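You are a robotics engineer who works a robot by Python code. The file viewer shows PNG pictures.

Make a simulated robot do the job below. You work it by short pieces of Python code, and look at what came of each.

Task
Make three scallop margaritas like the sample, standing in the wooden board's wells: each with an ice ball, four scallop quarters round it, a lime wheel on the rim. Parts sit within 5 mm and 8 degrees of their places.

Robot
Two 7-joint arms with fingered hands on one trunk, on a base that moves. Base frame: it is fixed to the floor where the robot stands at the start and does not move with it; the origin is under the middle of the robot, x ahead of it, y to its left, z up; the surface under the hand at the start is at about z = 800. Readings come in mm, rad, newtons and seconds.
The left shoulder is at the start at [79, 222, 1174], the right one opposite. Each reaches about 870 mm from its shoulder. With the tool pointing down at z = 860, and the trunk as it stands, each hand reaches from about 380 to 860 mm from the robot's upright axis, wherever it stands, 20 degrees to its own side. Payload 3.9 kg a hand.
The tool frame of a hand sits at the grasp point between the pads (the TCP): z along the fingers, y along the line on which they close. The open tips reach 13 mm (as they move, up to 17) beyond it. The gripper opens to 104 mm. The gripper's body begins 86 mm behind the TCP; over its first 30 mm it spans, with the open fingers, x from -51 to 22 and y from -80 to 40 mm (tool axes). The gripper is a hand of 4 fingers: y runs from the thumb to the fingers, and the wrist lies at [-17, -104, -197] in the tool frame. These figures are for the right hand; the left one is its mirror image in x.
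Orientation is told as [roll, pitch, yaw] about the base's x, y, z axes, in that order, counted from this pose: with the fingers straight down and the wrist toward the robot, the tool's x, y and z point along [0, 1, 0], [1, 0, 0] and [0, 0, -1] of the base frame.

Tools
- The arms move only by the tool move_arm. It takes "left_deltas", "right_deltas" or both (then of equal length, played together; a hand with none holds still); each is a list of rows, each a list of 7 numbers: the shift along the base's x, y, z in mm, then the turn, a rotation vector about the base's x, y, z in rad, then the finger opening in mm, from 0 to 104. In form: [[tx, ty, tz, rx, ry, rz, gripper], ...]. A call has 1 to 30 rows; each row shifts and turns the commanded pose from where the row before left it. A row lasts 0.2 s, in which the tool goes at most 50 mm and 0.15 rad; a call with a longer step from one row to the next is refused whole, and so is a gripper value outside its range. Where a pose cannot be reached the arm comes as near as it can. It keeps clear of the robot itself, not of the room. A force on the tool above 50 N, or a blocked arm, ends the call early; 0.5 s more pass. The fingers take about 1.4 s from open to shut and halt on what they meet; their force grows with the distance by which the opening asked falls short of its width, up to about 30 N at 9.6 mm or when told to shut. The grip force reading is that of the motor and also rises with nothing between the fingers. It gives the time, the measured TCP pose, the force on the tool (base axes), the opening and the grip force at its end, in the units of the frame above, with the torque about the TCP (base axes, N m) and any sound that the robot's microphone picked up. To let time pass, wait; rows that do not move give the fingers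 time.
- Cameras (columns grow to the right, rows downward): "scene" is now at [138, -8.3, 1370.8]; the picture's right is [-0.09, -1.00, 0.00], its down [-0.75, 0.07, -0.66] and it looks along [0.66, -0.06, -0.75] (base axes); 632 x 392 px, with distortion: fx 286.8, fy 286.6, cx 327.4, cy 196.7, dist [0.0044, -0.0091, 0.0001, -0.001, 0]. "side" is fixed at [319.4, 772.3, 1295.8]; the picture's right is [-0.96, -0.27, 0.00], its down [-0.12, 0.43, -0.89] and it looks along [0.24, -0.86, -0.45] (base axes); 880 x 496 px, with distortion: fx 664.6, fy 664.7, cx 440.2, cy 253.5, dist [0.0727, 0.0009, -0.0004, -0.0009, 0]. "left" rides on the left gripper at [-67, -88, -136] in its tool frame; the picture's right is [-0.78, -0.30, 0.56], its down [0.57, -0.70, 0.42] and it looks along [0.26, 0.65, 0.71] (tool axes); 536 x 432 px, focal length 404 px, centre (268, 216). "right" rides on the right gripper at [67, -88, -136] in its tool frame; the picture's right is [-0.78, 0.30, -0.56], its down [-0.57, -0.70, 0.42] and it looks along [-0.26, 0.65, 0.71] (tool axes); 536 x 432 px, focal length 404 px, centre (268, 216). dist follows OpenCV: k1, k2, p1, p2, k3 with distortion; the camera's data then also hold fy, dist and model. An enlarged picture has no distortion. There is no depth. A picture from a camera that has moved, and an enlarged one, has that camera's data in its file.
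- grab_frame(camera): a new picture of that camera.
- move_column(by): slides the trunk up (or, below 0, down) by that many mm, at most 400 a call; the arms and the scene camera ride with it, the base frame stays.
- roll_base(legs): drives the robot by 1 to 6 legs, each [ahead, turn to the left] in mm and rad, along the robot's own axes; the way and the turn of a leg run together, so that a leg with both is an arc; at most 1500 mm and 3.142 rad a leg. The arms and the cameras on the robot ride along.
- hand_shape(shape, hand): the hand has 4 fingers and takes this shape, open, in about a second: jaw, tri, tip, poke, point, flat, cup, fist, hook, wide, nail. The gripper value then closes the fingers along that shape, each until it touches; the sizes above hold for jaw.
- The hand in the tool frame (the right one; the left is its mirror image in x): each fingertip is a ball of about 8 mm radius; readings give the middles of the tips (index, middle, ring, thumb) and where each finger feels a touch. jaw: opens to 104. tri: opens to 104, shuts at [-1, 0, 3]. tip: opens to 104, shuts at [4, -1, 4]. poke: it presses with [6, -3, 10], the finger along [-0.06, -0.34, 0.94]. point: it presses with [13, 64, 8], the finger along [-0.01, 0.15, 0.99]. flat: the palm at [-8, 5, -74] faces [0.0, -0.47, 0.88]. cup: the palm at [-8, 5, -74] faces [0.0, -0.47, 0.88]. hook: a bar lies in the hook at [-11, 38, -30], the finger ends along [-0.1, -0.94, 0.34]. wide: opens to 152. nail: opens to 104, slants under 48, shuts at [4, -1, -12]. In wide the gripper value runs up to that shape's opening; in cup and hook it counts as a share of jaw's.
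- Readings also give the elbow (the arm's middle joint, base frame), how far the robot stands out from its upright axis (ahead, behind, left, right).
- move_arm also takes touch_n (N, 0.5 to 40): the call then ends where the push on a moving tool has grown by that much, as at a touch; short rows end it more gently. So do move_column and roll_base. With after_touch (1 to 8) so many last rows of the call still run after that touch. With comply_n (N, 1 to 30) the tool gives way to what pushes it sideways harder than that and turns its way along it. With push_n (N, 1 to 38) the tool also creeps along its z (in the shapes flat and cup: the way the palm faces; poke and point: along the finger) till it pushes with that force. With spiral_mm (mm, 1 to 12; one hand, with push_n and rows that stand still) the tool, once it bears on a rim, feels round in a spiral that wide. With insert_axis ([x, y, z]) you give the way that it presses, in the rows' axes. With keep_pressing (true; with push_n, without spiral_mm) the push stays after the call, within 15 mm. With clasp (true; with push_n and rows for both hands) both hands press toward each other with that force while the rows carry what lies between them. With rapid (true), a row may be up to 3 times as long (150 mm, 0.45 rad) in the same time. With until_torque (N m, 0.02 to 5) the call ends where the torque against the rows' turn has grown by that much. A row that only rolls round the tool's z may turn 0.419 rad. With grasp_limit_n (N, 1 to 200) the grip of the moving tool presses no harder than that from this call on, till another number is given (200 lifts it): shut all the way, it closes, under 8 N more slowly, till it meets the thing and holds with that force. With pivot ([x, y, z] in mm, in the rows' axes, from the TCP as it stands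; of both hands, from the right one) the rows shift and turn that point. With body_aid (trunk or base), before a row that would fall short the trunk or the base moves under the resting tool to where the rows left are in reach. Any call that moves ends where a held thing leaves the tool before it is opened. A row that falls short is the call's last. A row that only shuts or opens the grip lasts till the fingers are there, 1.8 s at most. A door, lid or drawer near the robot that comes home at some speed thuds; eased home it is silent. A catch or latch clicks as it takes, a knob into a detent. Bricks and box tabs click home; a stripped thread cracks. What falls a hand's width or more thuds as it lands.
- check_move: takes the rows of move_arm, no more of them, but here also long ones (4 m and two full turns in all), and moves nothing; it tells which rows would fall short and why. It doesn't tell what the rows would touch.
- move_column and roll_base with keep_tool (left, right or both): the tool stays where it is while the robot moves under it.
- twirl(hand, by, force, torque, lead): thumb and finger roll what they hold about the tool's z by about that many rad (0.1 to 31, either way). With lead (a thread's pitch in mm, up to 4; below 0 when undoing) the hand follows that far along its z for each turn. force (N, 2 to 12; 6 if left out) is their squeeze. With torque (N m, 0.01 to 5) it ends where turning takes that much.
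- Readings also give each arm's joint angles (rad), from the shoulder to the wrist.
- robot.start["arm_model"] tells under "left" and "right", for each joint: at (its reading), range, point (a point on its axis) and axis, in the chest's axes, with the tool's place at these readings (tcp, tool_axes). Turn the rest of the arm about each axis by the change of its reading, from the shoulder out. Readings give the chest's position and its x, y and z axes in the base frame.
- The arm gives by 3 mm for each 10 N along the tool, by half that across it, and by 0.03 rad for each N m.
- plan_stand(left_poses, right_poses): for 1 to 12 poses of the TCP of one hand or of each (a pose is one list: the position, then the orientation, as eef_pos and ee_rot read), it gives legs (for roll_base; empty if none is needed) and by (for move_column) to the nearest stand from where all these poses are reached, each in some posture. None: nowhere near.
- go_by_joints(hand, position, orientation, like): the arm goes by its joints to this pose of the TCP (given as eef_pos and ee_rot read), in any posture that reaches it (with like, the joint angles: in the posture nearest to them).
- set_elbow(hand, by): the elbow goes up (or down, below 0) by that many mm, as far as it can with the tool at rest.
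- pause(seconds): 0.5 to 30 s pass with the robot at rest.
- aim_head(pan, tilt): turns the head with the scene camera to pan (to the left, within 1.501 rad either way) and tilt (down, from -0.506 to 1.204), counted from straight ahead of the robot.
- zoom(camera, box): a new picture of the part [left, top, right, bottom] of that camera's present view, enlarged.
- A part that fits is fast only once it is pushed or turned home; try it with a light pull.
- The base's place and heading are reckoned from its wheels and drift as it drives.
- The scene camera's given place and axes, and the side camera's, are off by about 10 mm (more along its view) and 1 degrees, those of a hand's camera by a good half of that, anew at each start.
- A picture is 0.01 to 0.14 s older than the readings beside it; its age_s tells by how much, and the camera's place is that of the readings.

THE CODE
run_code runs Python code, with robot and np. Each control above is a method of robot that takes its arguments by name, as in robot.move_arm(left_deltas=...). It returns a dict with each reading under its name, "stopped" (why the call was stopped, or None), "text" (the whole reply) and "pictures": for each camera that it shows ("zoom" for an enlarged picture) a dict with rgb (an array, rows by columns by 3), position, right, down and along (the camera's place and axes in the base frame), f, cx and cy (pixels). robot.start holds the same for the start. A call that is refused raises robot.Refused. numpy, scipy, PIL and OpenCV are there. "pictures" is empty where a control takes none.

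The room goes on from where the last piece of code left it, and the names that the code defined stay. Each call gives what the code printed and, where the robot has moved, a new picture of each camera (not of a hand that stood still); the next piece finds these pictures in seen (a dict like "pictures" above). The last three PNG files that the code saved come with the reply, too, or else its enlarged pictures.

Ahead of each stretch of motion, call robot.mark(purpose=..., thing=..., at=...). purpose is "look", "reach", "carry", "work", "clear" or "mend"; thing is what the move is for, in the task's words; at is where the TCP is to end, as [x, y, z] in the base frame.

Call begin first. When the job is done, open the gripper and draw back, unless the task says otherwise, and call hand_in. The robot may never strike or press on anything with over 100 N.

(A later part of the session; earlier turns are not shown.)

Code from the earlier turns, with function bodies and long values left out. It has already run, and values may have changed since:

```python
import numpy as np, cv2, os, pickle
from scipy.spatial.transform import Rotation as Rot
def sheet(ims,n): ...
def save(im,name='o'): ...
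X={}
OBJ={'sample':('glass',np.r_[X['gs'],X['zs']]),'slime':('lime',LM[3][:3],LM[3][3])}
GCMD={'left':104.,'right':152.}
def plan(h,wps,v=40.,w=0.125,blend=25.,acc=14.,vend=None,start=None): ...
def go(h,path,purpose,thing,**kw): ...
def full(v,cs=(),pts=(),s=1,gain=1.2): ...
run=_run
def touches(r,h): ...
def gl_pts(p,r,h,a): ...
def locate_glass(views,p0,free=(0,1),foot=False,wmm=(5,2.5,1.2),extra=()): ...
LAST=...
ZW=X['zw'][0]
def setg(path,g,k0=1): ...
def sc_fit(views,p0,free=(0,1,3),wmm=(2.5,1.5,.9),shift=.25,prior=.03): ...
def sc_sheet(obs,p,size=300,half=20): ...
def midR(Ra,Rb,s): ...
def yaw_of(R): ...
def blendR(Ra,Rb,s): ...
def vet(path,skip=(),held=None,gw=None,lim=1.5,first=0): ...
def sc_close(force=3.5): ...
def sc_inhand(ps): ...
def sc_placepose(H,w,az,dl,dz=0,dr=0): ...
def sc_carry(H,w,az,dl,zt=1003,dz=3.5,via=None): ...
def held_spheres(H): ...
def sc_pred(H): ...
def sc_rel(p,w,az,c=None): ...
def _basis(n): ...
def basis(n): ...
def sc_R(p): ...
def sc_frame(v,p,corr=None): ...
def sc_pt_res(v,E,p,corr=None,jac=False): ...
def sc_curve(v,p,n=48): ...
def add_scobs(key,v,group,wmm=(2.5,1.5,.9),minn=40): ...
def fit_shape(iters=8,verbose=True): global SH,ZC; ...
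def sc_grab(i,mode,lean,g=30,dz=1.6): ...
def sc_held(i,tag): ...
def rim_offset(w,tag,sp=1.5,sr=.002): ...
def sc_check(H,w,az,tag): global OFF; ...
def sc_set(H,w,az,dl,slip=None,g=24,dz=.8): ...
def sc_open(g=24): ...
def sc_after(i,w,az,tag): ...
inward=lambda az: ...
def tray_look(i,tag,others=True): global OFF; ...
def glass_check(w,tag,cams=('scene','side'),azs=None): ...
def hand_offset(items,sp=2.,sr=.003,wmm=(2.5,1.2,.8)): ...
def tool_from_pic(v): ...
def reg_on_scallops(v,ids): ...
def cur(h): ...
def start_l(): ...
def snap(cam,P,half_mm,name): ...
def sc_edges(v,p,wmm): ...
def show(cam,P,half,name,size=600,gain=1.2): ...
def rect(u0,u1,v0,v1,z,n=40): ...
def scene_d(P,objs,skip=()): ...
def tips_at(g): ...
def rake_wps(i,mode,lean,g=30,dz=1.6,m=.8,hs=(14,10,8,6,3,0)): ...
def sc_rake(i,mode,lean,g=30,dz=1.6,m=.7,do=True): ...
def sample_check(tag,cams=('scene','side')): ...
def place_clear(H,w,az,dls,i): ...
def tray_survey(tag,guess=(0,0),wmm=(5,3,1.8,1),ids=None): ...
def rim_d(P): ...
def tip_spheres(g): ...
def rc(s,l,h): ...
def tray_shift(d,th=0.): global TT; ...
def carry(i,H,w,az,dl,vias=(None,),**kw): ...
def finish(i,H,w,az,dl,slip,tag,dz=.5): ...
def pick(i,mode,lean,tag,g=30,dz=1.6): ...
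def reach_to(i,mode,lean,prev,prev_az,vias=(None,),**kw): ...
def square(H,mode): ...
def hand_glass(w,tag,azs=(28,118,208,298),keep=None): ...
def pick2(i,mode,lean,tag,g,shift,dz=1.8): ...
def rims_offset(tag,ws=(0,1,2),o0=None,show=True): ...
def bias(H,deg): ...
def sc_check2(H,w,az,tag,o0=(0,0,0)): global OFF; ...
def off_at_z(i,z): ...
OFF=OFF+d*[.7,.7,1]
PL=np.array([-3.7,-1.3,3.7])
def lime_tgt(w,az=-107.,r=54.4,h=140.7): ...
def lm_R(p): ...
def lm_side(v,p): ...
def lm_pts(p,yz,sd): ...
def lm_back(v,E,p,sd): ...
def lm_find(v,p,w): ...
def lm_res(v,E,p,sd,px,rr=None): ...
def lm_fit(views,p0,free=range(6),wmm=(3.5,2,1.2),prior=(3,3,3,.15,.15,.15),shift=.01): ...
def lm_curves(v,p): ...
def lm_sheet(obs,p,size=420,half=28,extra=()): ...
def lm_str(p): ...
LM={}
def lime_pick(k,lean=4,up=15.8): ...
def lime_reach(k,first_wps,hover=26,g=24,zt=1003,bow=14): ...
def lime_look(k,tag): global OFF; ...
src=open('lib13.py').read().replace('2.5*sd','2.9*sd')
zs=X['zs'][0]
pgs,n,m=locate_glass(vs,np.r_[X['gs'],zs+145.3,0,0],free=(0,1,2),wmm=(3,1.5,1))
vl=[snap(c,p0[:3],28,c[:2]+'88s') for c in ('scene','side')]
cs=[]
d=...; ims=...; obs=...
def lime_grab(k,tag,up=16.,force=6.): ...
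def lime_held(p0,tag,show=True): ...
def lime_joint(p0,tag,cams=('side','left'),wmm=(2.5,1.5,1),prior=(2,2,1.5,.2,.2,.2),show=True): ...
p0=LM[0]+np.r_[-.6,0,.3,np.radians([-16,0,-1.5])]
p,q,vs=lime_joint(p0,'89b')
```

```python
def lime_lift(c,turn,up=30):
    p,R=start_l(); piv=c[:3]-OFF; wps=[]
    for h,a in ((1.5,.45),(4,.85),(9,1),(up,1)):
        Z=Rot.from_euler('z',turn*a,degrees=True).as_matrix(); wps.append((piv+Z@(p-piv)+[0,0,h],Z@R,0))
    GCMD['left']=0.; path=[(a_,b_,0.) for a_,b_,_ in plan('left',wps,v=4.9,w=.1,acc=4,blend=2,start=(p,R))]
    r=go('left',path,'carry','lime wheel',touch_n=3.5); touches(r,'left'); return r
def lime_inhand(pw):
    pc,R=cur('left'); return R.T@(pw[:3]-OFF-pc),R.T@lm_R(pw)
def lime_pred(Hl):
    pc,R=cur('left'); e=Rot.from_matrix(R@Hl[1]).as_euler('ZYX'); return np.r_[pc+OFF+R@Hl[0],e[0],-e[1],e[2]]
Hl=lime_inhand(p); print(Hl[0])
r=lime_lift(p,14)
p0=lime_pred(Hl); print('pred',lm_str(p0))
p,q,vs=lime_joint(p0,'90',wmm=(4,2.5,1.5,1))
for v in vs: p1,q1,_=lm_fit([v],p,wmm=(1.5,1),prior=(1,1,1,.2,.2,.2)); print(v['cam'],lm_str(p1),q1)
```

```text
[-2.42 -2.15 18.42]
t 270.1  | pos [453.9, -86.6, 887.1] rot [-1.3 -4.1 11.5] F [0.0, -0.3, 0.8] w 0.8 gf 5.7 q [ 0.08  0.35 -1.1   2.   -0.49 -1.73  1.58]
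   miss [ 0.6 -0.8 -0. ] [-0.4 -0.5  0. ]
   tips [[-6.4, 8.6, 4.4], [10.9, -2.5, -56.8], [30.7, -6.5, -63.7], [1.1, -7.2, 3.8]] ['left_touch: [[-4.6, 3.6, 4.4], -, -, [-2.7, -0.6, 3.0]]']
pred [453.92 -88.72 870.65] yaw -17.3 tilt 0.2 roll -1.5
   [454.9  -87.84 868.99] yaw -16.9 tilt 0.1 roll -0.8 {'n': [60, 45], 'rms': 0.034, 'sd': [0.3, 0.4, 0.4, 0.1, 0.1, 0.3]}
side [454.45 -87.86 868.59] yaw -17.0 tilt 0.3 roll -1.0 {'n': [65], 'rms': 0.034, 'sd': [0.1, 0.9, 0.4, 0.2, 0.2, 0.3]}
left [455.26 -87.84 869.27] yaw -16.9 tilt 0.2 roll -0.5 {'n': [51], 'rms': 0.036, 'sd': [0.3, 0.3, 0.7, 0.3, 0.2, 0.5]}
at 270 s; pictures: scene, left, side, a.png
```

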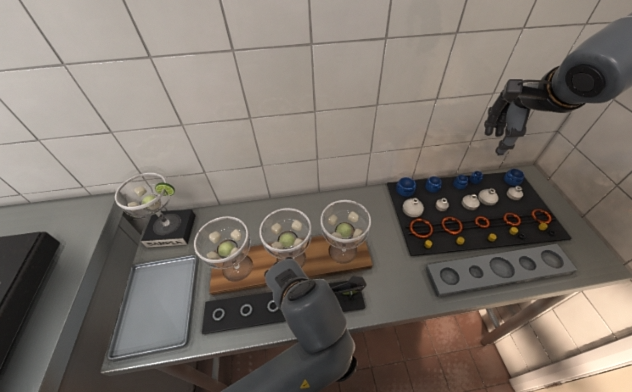

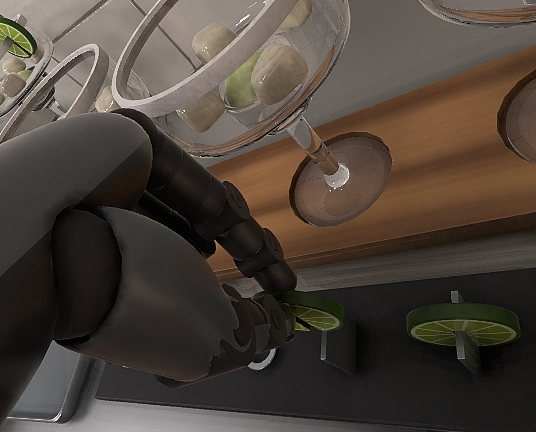

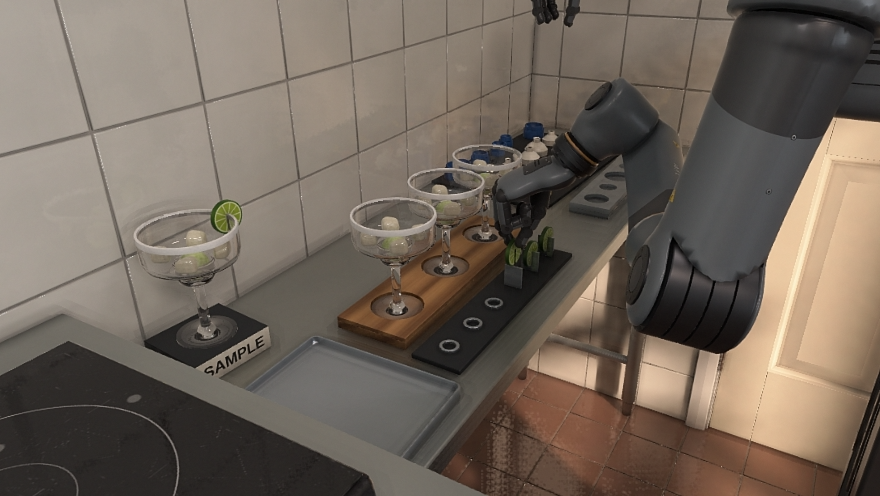

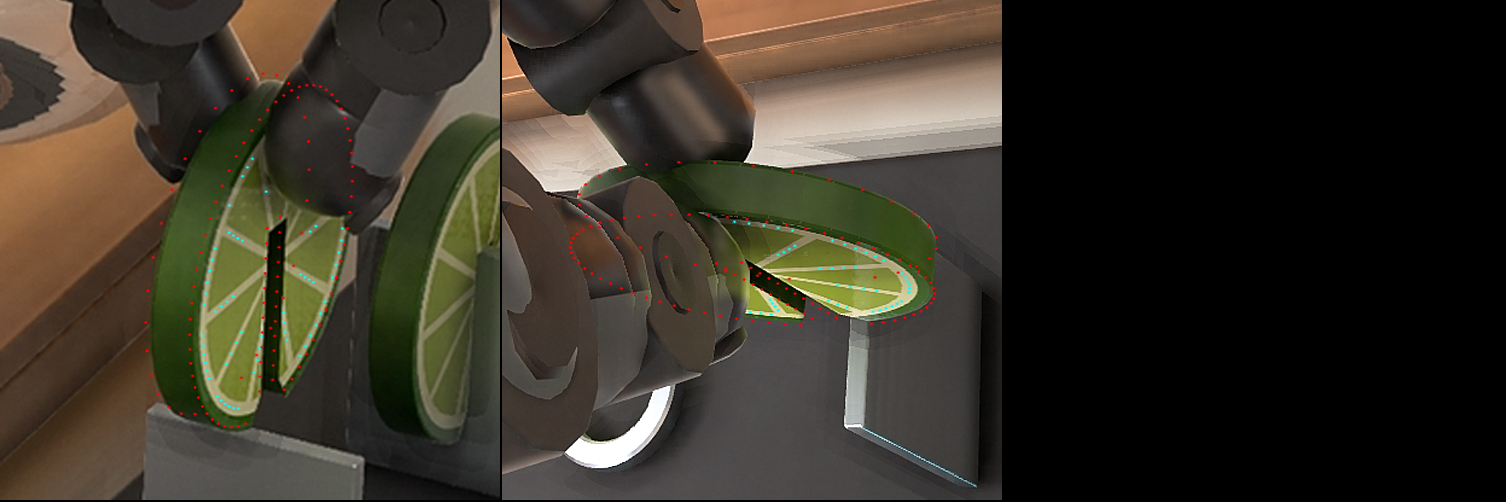

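```python
def lime_hand_only(p0,tag):
    """wheel in the tool frame, from the hand camera alone"""
    pc,R=cur('left'); q0=p0-np.r_[OFF,0,0,0]; v=snap('left',q0[:3],30,'le'+tag); v['rd']=LAST
    p,q,obs=lm_fit([v],q0,wmm=(2.5,1.5,1),prior=(2,2,2,.15,.15,.15)); H_=(R.T@(p[:3]-pc),R.T@lm_R(p)); print('  in hand',H_[0],q); return H_,p,obs
Hl,_,_=lime_hand_only(p,'90h')
LSK=28.4; PLS=Hl[0].copy()
_a=np.linspace(0,2*np.pi,16,endpoint=False); LSP=np.c_[np.zeros(16),18*np.cos(_a),18*np.sin(_a)]
def lime_held_spheres(Hl): return np.hstack([Hl[0]+LSP@Hl[1].T,np.full((16,1),3.)])
def lime_goal(w,az=-107.,r=54.5,h=140.6): return np.r_[X['g%db'%w]+r*np.array([np.cos(np.radians(az)),np.sin(np.radians(az))]),ZW+h,np.radians(az+90),0,0]
def lime_pose(Hl,goal,dz=0):
    R=lm_R(goal)@Hl[1].T; return goal[:3]+[0,0,dz]-R@Hl[0],R
def lime_carry(Hl,k,w,dz=29.,zt=1016,bow=12):
    p,R=start_l(); pp,Rp=lime_pose(Hl,lime_goal(w),dz); n=lm_R(LM[k])[:,0]; s=p[:2]-n[:2]*bow
    wps=[(np.r_[p[:2]-n[:2]*bow*.6,p[2]+35],R,0),(np.r_[s,zt-32],R,0),(np.r_[s+(pp[:2]-s)*.2,zt],blendR(R,Rp,.25),0),(np.r_[pp[:2]+(s-pp[:2])*.1,zt+2],blendR(R,Rp,.9),0),(pp,Rp,0)]
    GCMD['left']=0.; return [(a_,b_,0.) for a_,b_,_ in plan('left',wps,v=40,w=.14,acc=10,blend=22,vend=6,start=(p,R))]
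w=0; k=0
path=lime_carry(Hl,k,w); vet(path,['lime0'],lime_held_spheres(Hl),gw=4)
go('left',path,'carry','lime wheel')
def lime_rel(p,w,c=None):
    c=np.r_[X['g%db'%w],ZW+145.3] if c is None else c; d=p[:3]-c[:3]; az=np.degrees(np.arctan2(d[1],d[0])); mouth=p[:3]-lm_R(p)[:,2]*19-c[:3]
    return 'r %.2f (mouth %.2f) az %.1f over rim %.2f yaw-radial %.1f tilt %.1f roll %.1f'%(np.hypot(*d[:2]),np.hypot(*mouth[:2]),az,d[2],np.degrees(p[3])-az-90,*np.degrees(p[4:]))
def lime_check(Hl,w,tag):
    global OFF
    o,im=rims_offset(tag+'r',(w,)+tuple(j for j in (0,1,2) if j!=w),[0,0,0]); OFF=o.copy(); save(im,'b')
    p0=lime_pred(Hl); print('  pred ',lime_rel(p0,w))
    H2,ph,obs=lime_hand_only(p0,tag); ph=ph+np.r_[OFF,0,0,0]; print('  hand ',lime_rel(ph,w)); ims=lm_sheet(obs,ph-np.r_[OFF,0,0,0],460,34); out={'left':ph}
    pg=np.r_[X['g%db'%w],ZW+145.3,0,0]
    for cam in ('side','scene'):
        v=snap(cam,p0[:3]-[0,0,10],40,cam[:2]+tag); p2,q2,o2=lm_fit([v],p0,wmm=(3,1.8,1),prior=(1,1,1,.05,.05,.05))
        ims+=lm_sheet(o2,p2 if q2['n'][0]>20 else p0,460,40,extra=[gl_pts(pg,55.9,145.3,np.linspace(0,6.28,120))])
        if q2['n'][0]>20: print('  %-5s'%cam,lime_rel(p2,w),q2); out[cam]=p2
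    save(sheet(ims,3),'a'); return p0,out
p0,out=lime_check(Hl,w,'91')
```

```text
in hand [-1.83 -0.8  19.77] {'n': [50], 'rms': 0.036, 'sd': [0.5, 0.5, 1.1, 0.3, 0.2, 0.5]}
  rows 12 [(3.3, 'g0', 'held', 11), (14.7, 'g1', 'index', 0), (16.0, 'g1', 'held', 11), (26.5, 'lime1', 'held', 0), (31.7, 'g0', 'thumb', 11)] every row is in reach
t 272.9  | pos [579.0, -25.2, 1002.3] rot [-0.6 -3.8 11.5] F [0.6, 0.2, 0.0] w 2.2 gf 5.1 q [ 0.18  0.29 -0.63  2.11 -0.33 -1.79  1.1 ]
   miss [ 0.   1.4 -0.2] [0.1 0.3 0.2]
  rims offset [ 0.13  0.81 -0.12] 191 230 [(0, 18), (0, 55), (0, 12), (0, 42), (1, 58), (1, 21), (1, 24)]
  pred  r 52.35 (mouth 52.34) az -107.7 over rim 23.94 yaw-radial 0.8 tilt -0.3 roll 0.0
  in hand [-2.28 -0.97 19.91] {'n': [21], 'rms': 0.017, 'sd': [0.8, 0.7, 1.6, 0.7, 1.3, 1.0]}
  hand  r 52.83 (mouth 52.85) az -107.6 over rim 23.79 yaw-radial 4.0 tilt -1.2 roll 0.0
  side  r 53.18 (mouth 53.50) az -107.8 over rim 25.32 yaw-radial 3.7 tilt -0.9 roll -0.9 {'n': [36], 'rms': 0.035, 'sd': [0.3, 0.9, 0.4, 0.4, 0.4, 0.6]}
at 273 s; pictures: scene, left, side, b.png, a.png
```

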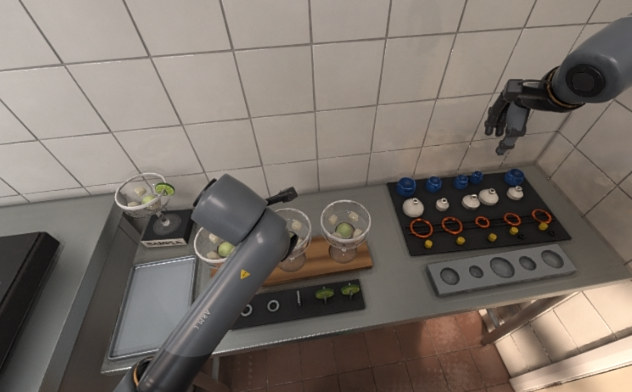

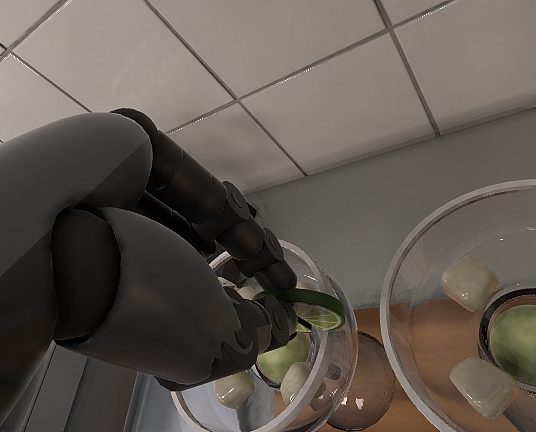

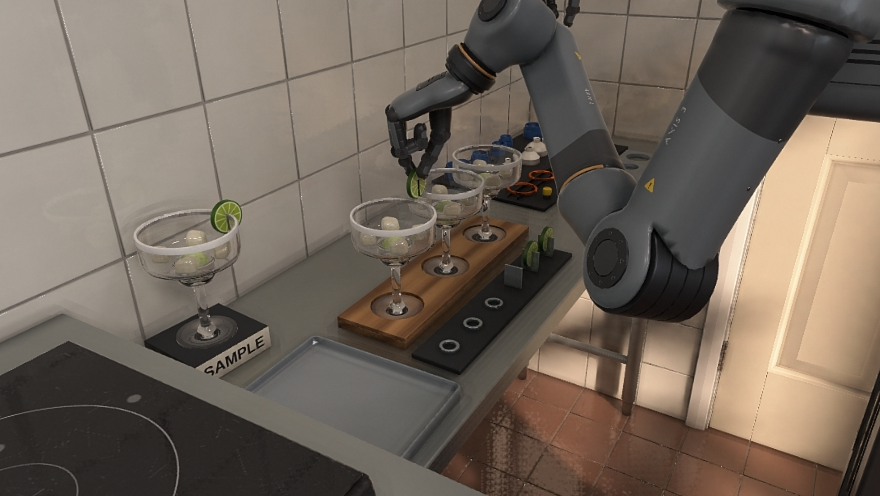

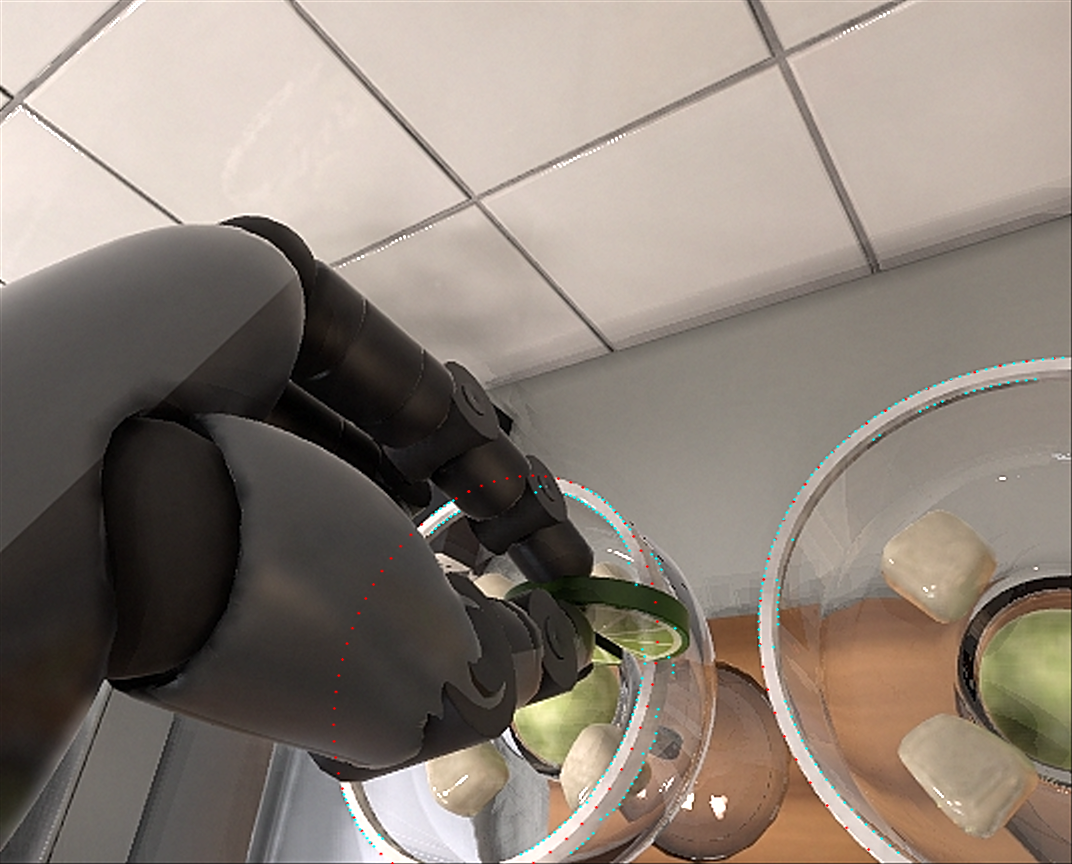

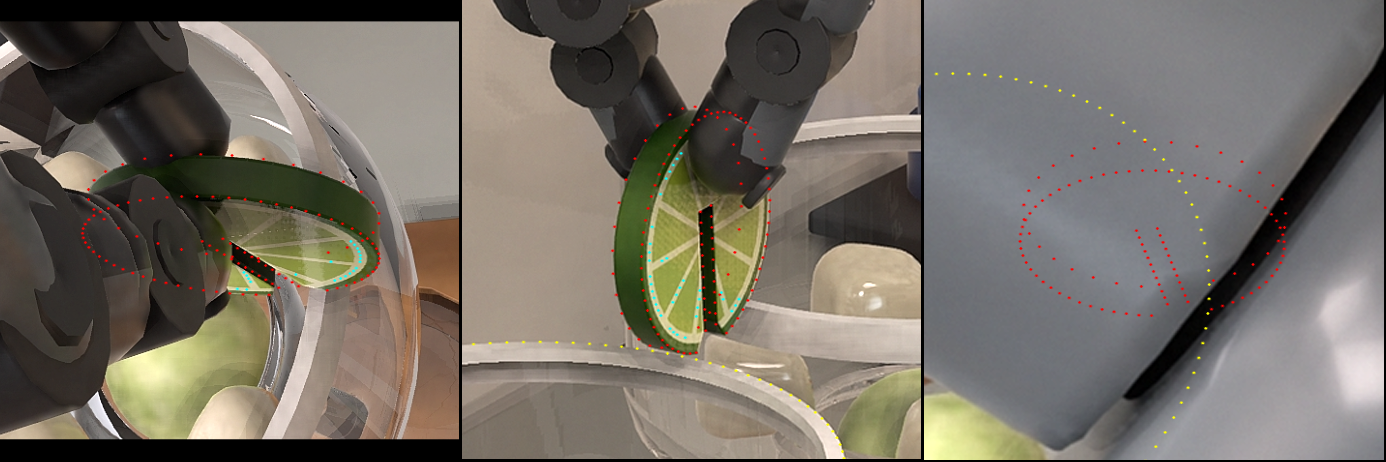

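```python
def lime_fine(p0,w,tag,cams=('side','left')):
    vs=[]
    for cam in cams:
        v=snap(cam,p0[:3]-(OFF if cam=='left' else 0),27,cam[:2]+tag)
        if cam=='left': v['position']=np.array(v['position'])+OFF; v['rd']=LAST
        else:
            vg=snap(cam,np.r_[X['g%db'%w],ZW+140],62,cam[:2]+tag+'g'); pg0=np.r_[X['g%db'%w],ZW+145.3,0,0]
            pg,n,m=locate_glass([vg],pg0,free=(0,2) if cam=='side' else (0,1),wmm=(2,1.2,.8)); print('  rim in',cam,(pg-pg0)[:3],n,m)
            if n>80: v['position']=np.array(v['position'])-(pg-pg0)[:3]
        vs.append(v)
    p,q,obs=lm_fit(vs,p0,wmm=(2,1.3,1),prior=(2,2,2,.1,.1,.1),shift=.15); print('  ',lime_rel(p,w),q)
    pg=np.r_[X['g%db'%w],ZW+145.3,0,0]; a=np.linspace(0,6.28,360)
    save(sheet(lm_sheet(obs,p,600,32,extra=[np.vstack([gl_pts(pg,55.9,145.3,a),gl_pts(pg,52.86,145.4,a)])]),3),'a'); return p,q
p,q=lime_fine((out['left']+out['side'])/2,w,'91f')
```

```text
rim in side [-0.08  0.   -0.05] 185 189
   r 53.42 (mouth 53.51) az -107.7 over rim 25.11 yaw-radial 3.7 tilt -1.3 roll -0.2 {'n': [34, 21], 'rms': 0.056, 'sd': [0.1, 0.2, 0.2, 0.3, 0.3, 0.5]}
at 273 s; pictures: a.png
```

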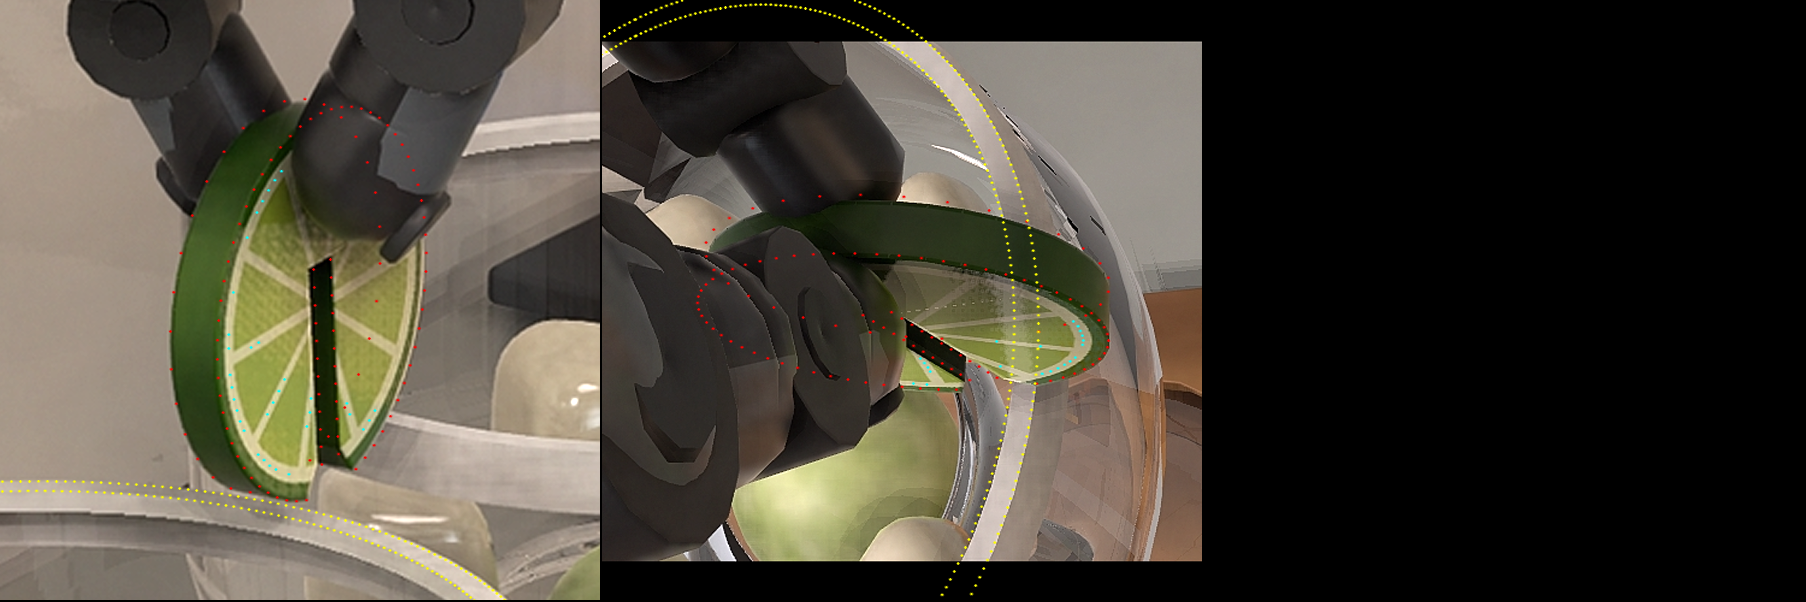

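```python
def lime_insert(pw,w,end=0.,touch=3.):
    Hl=lime_inhand(pw); p,R=cur('left'); g=lime_goal(w); pp,Rp=lime_pose(Hl,g,end); pp=pp-OFF; top=p[2]-pp[2]; print('  step',pp-p)
    rv=Rot.from_matrix(Rp@R.T).as_rotvec(); d=pp-p
    rows=[np.r_[d[:2]*.6,-1.2,rv*.6,0],np.r_[d[:2]*.4,-2,rv*.4,0]]; rest=top-3.2; tail=[2.2,1.4,.8]; n=int(np.ceil((rest-sum(tail))/4.2))
    rows+=[np.r_[0,0,-(rest-sum(tail))/n,0,0,0,0]]*n+[np.r_[0,0,-t,0,0,0,0] for t in tail]
    robot.mark(purpose='carry',thing='lime wheel',at=[float(x) for x in pp])
    r=run('left',[[float(x) for x in row] for row in rows],touch_n=touch); touches(r,'left'); return Hl,r
Hl,r=lime_insert(p,w)
p0=lime_pred(Hl); print('pred',lime_rel(p0,w))
p,q=lime_fine(p0,w,'92')
```

```text
step [  0.05  -1.13 -29.84]
t 275.3  | pos [579.7, -27.2, 971.9] rot [-1.1 -5.2  8.5] F [0.1, 0.3, 0.9] w 1.6 gf 6.3 q [ 0.13  0.34 -0.67  2.09 -0.34 -1.66  1.13]
   tips [[-6.4, 7.8, 3.9], [10.9, -2.5, -56.8], [29.3, -5.3, -64.9], [0.1, -7.4, 3.1]] ['left_touch: [[-5.1, 3.2, 3.4], -, -, [-3.6, -1.4, 1.9]]']
pred r 55.40 (mouth 55.39) az -107.0 over rim -4.91 yaw-radial 0.1 tilt 0.1 roll 0.0
  rim in side [-0.08  0.   -0.05] 180 185
   r 55.89 (mouth 56.20) az -106.5 over rim -4.90 yaw-radial -0.8 tilt 1.5 roll -0.9 {'n': [45, 2], 'rms': 0.09, 'sd': [0.2, 0.3, 0.2, 0.4, 0.4, 0.5]}
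at 275 s; pictures: scene, left, side, a.png
```

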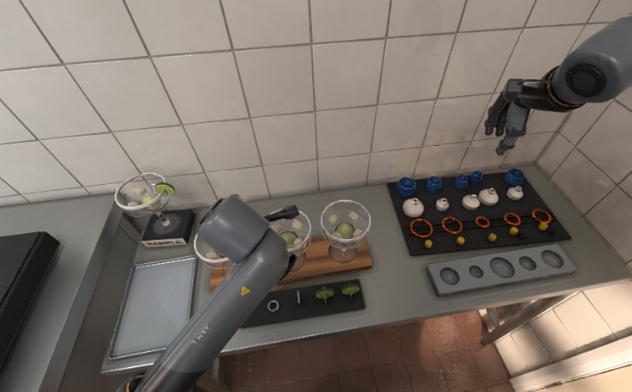

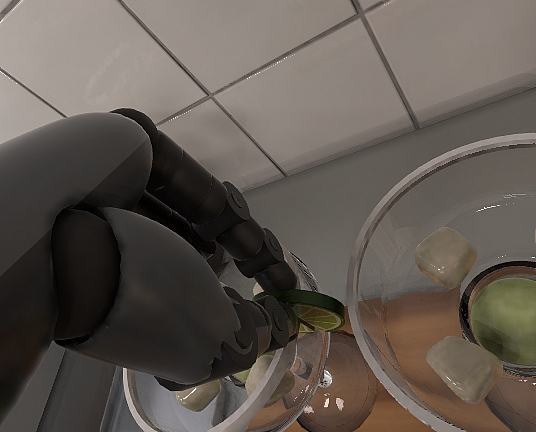

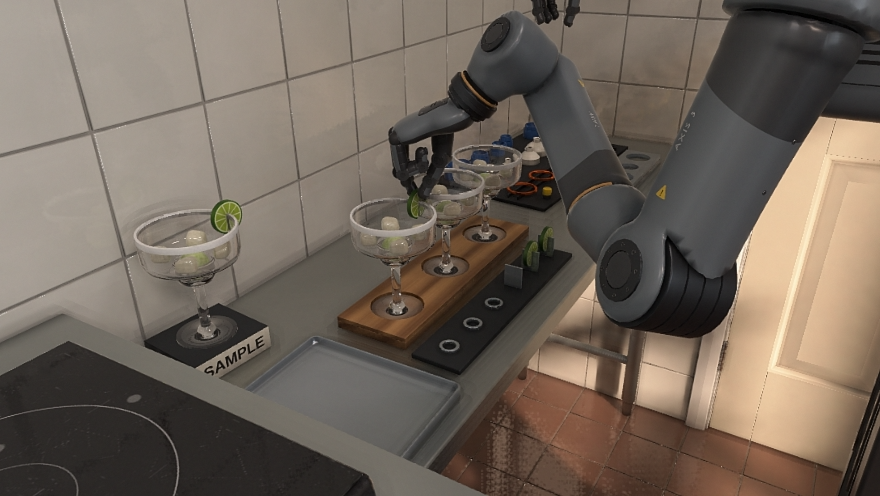

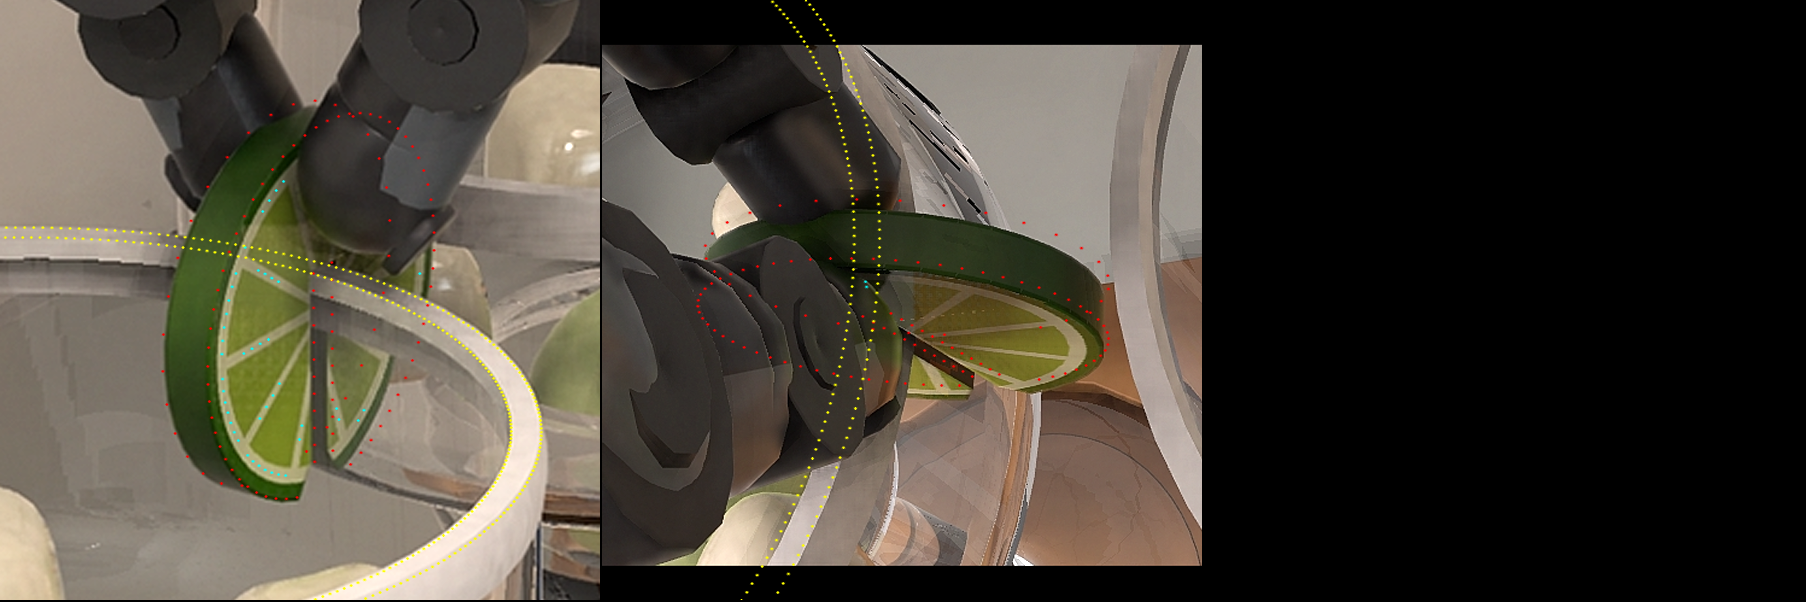

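```python
robot.mark(purpose='clear',thing='lime wheel',at=[float(x) for x in cur('left')[0]+[0,0,35]])
r=run('left',[[0,0,0,0,0,0,24]]); touches(r,'left')
o,im=rims_offset('93r',(0,1),OFF); OFF=o.copy()
p,q=lime_fine(lime_goal(0),w,'93')
```

```text
t 276.8  | pos [579.6, -27.1, 971.9] rot [-1.1 -5.2  8.5] F [0.3, -0.5, 0.5] w 22.6 gf 0.0 q [ 0.13  0.34 -0.67  2.09 -0.34 -1.66  1.13]
   tips [[-7.8, 19.6, 3.4], [11.2, -4.2, -46.4], [29.7, -7.5, -54.1], [0.8, -21.4, 3.6]] []
  rims offset [0.19 0.48 0.14] 172 201 [(0, 16), (0, 20), (0, 24), (1, 55), (1, 25), (1, 50), (1, 11)]
  rim in side [-0.07  0.   -0.06] 175 178
   r 55.11 (mouth 55.09) az -107.4 over rim -5.03 yaw-radial 3.8 tilt -0.1 roll 0.1 {'n': [43, 64], 'rms': 0.041, 'sd': [0.1, 0.1, 0.1, 0.1, 0.2, 0.3]}
at 277 s; pictures: scene, left, side, a.png
```

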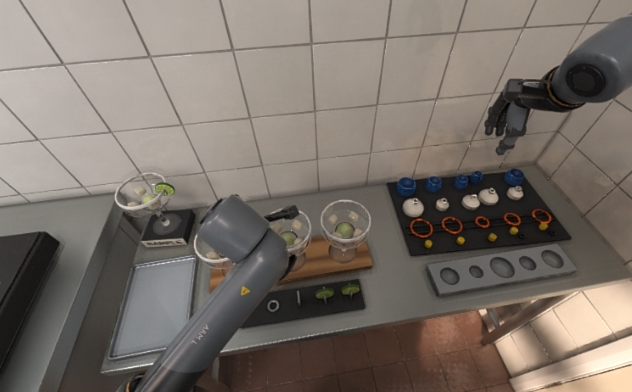

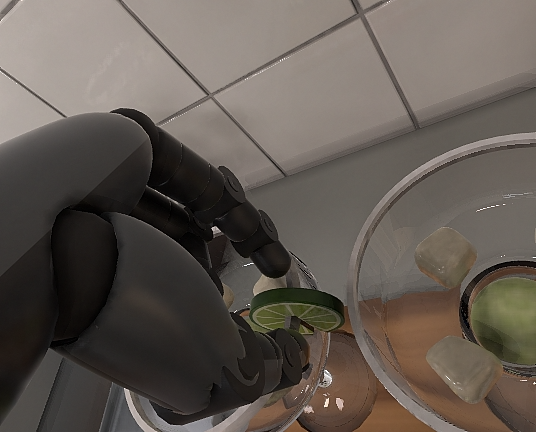

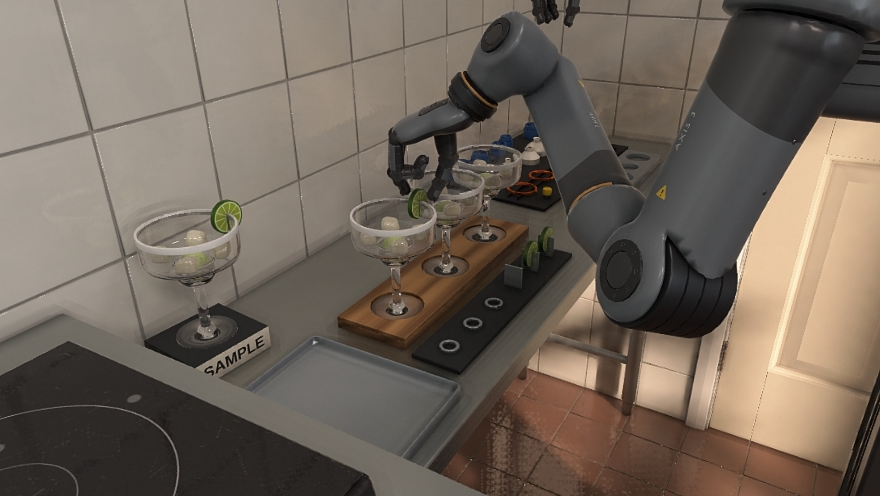

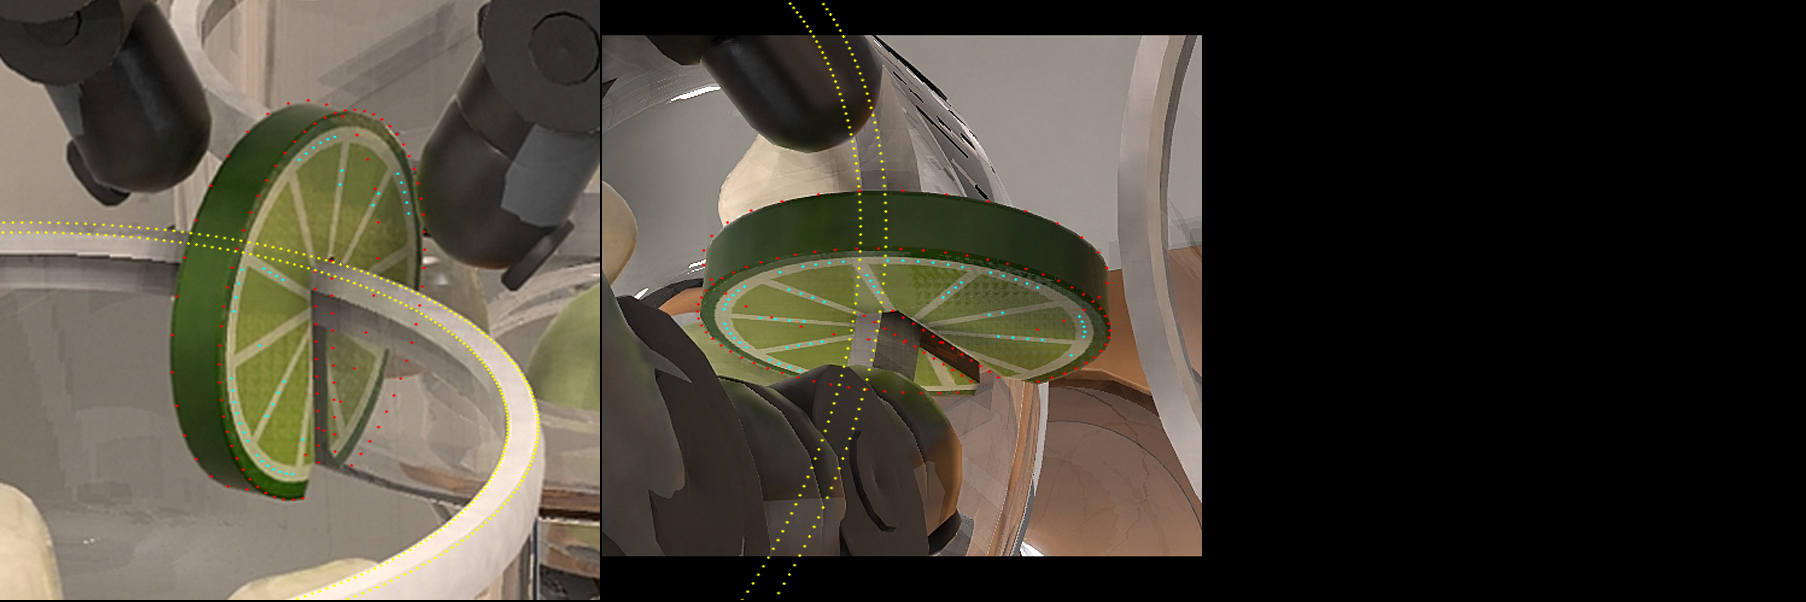

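```python
LIMES={0:p.copy()}; OBJ['lime0']=('lime',p[:3].copy(),p[3])
PL=np.array([-2.9,-.2,3.7]); LSK=27.
def lime_reach2(k,hover=24,bow=12):
    p,R=start_l(); pp,Rp=lime_pick(k); n=lm_R(LM[k])[:,0]; zt=p[2]+36; top=pp[:2]-n[:2]*bow
    wps=[(p+[0,0,24],R,None),(np.r_[p[:2]+(top-p[:2])*.1,zt],blendR(R,Rp,.1),None),(np.r_[top+(p[:2]-top)*.12,zt-8],blendR(R,Rp,.85),None),(pp-n*bow*.8+[0,0,95],Rp,None),(pp-n*2+[0,0,hover+20],Rp,None),(pp+[0,0,hover],Rp,None)]
    return setg(plan('left',wps,v=45,w=.142,acc=11,blend=18,vend=10,start=(p,R)),24,1)
k=1
path=lime_reach2(k); vet(path,[],first=1,gw=22); print(np.array([q[0] for q in path]).round())
go('left',path,'reach','lime wheel')
d=lime_look(k,'94')
p,q=lime_fine(LIMES[0],0,'94l',cams=('side','scene')); LIMES[0]=p
d=lime_look(k,'94')
```

```text
rows 11 [(10.3, 'lime0', 'thumb', 1), (16.1, 'lime1', 'thumb', 10), (16.9, 'g0', 'thumb', 1), (24.4, 'g1', 'thumb', 1), (39.7, 'lime2', 'thumb', 10)] every row is in reach
[[ 579.  -27.  973.]
 [ 579.  -27.  980.]
 [ 577.  -29.  997.]
 [ 556.  -44. 1008.]
 [ 524.  -68. 1006.]
 [ 487.  -95. 1004.]
 [ 451. -121. 1001.]
 [ 433. -137.  968.]
 [ 430. -142.  933.]
 [ 434. -143.  907.]
 [ 436. -144.  890.]
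 [ 437. -144.  883.]]
t 279.4  | pos [436.6, -143.0, 882.7] rot [-1.6 -3.6 11.3] F [0.4, 0.5, 0.3] w 22.8 gf 0.1 q [ 0.08  0.13 -1.11  1.82 -0.59 -1.72  1.55]
   miss [-0.1 -0.5 -0.1] [ 0.2  0.1 -0.2]
  hand offset [-0.04  1.2   0.48] [-0.1  0.  -0.3] {'n': [69], 'rms': 0.02, 'sd': [0.3, 0.3, 0.7, 0.2, 0.2, 0.5]}
   side [ 0.01  0.   -0.09] [79]
   scene [0. 0. 0.] [0]
  rim in side [-0.07  0.   -0.06] 180 185
  rim in scene [ 0.16 -0.1   0.  ] 177 181
   r 54.99 (mouth 54.97) az -107.4 over rim -4.98 yaw-radial 3.6 tilt 0.1 roll 0.1 {'n': [81, 93], 'rms': 0.061, 'sd': [0.1, 0.1, 0.2, 0.1, 0.1, 0.2]}
  hand offset [-0.07  1.19  0.53] [-0.1  0.  -0.2] {'n': [69], 'rms': 0.014, 'sd': [0.3, 0.3, 0.7, 0.2, 0.2, 0.5]}
   side [ 0.01  0.   -0.1 ] [79]
   scene [0. 0. 0.] [0]
at 279 s; pictures: scene, left, side, a.png
```

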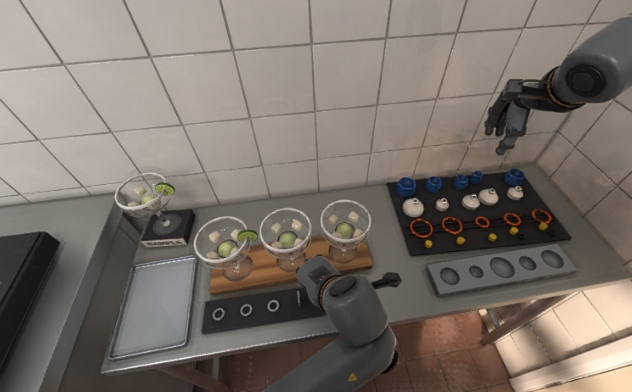

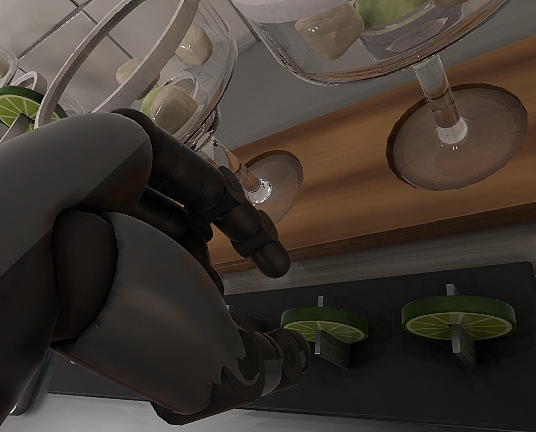

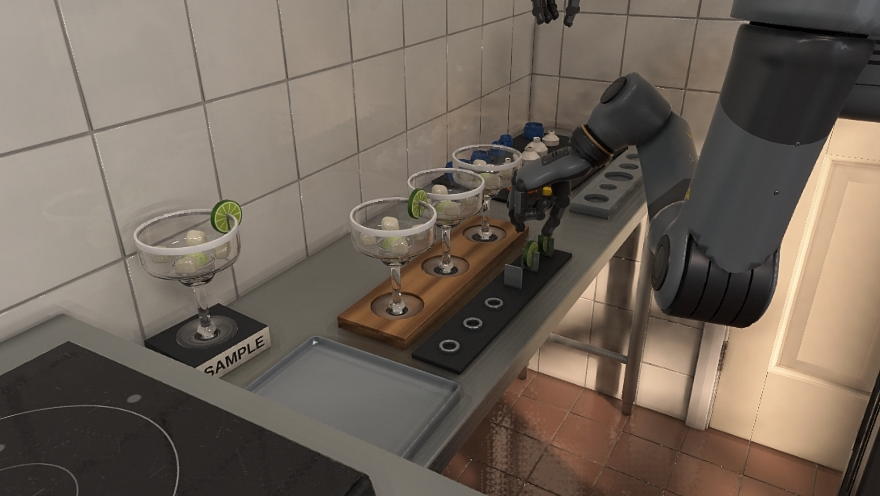

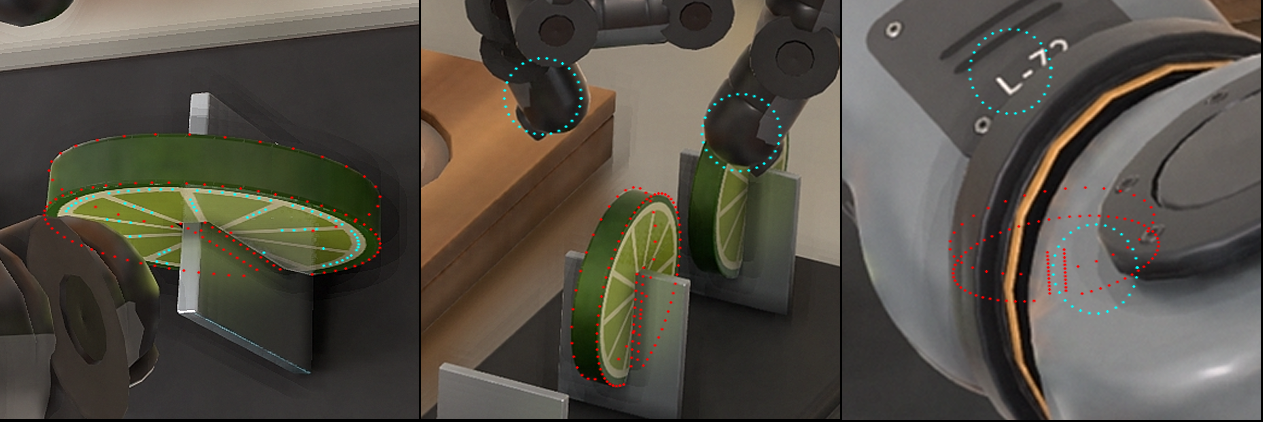

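```python
def lime_grab(k,tag,up=15.6,force=6.):
    pp,Rp=lime_pick(k,up=up); path=setg(plan('left',[(pp-OFF,Rp,24)],v=11,acc=6,start=start_l()),24)
    r=go('left',path,'reach','lime wheel'); F=np.array(LAST['left_force']); touches(r,'left'); assert np.abs(F).max()<2.8 and not r['stopped'],F
    r=run('left',[[0,0,0,0,0,0,0]],grasp_limit_n=force); touches(r,'left')
    p,q,vs=lime_joint(LM[k],tag,wmm=(4,2.5,1.5,1)); print('  moved',(p-LM[k])[:3],np.degrees(p-LM[k])[3:].round(1)); return p,q
p,q=lime_grab(k,'95')
Hl=lime_inhand(p); print(Hl[0])
```

```text
t 280.9  | pos [436.8, -144.7, 857.7] rot [-2.1 -3.6 11.6] F [-0.2, -0.2, 1.0] w 22.8 gf 0.1 q [ 0.06  0.14 -1.11  1.75 -0.6  -1.66  1.6 ]
   miss [ 0.1  0.3 -0.3] [-0.3 -0.  -0. ]
   tips [[-7.8, 19.6, 3.4], [11.2, -2.4, -45.7], [30.4, -7.6, -53.8], [0.8, -21.4, 3.6]] []
t 282.4  | pos [436.8, -144.9, 857.7] rot [-2.  -3.6 11.6] F [-0.3, -0.8, 0.3] w 1.4 gf 5.9 q [ 0.06  0.14 -1.11  1.75 -0.6  -1.66  1.6 ]
   tips [[-7.3, 6.6, 4.1], [11.3, -2.7, -50.0], [29.8, -7.3, -57.6], [1.5, -10.0, 3.1]] ['left_touch: [[-3.8, 2.3, 3.4], -, -, [-1.7, -3.6, 2.9]]']
   [ 435.83 -145.07  840.53] yaw -19.0 tilt 0.8 roll -0.8 {'n': [46, 12], 'rms': 0.05, 'sd': [0.3, 0.4, 0.4, 0.3, 0.3, 0.6]}
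  moved [-1.52  1.64  1.23] [-3.6  0.8 -0.8]
[-1.16 -2.32 17.67]
at 282 s; pictures: scene, left, side, a.png
```

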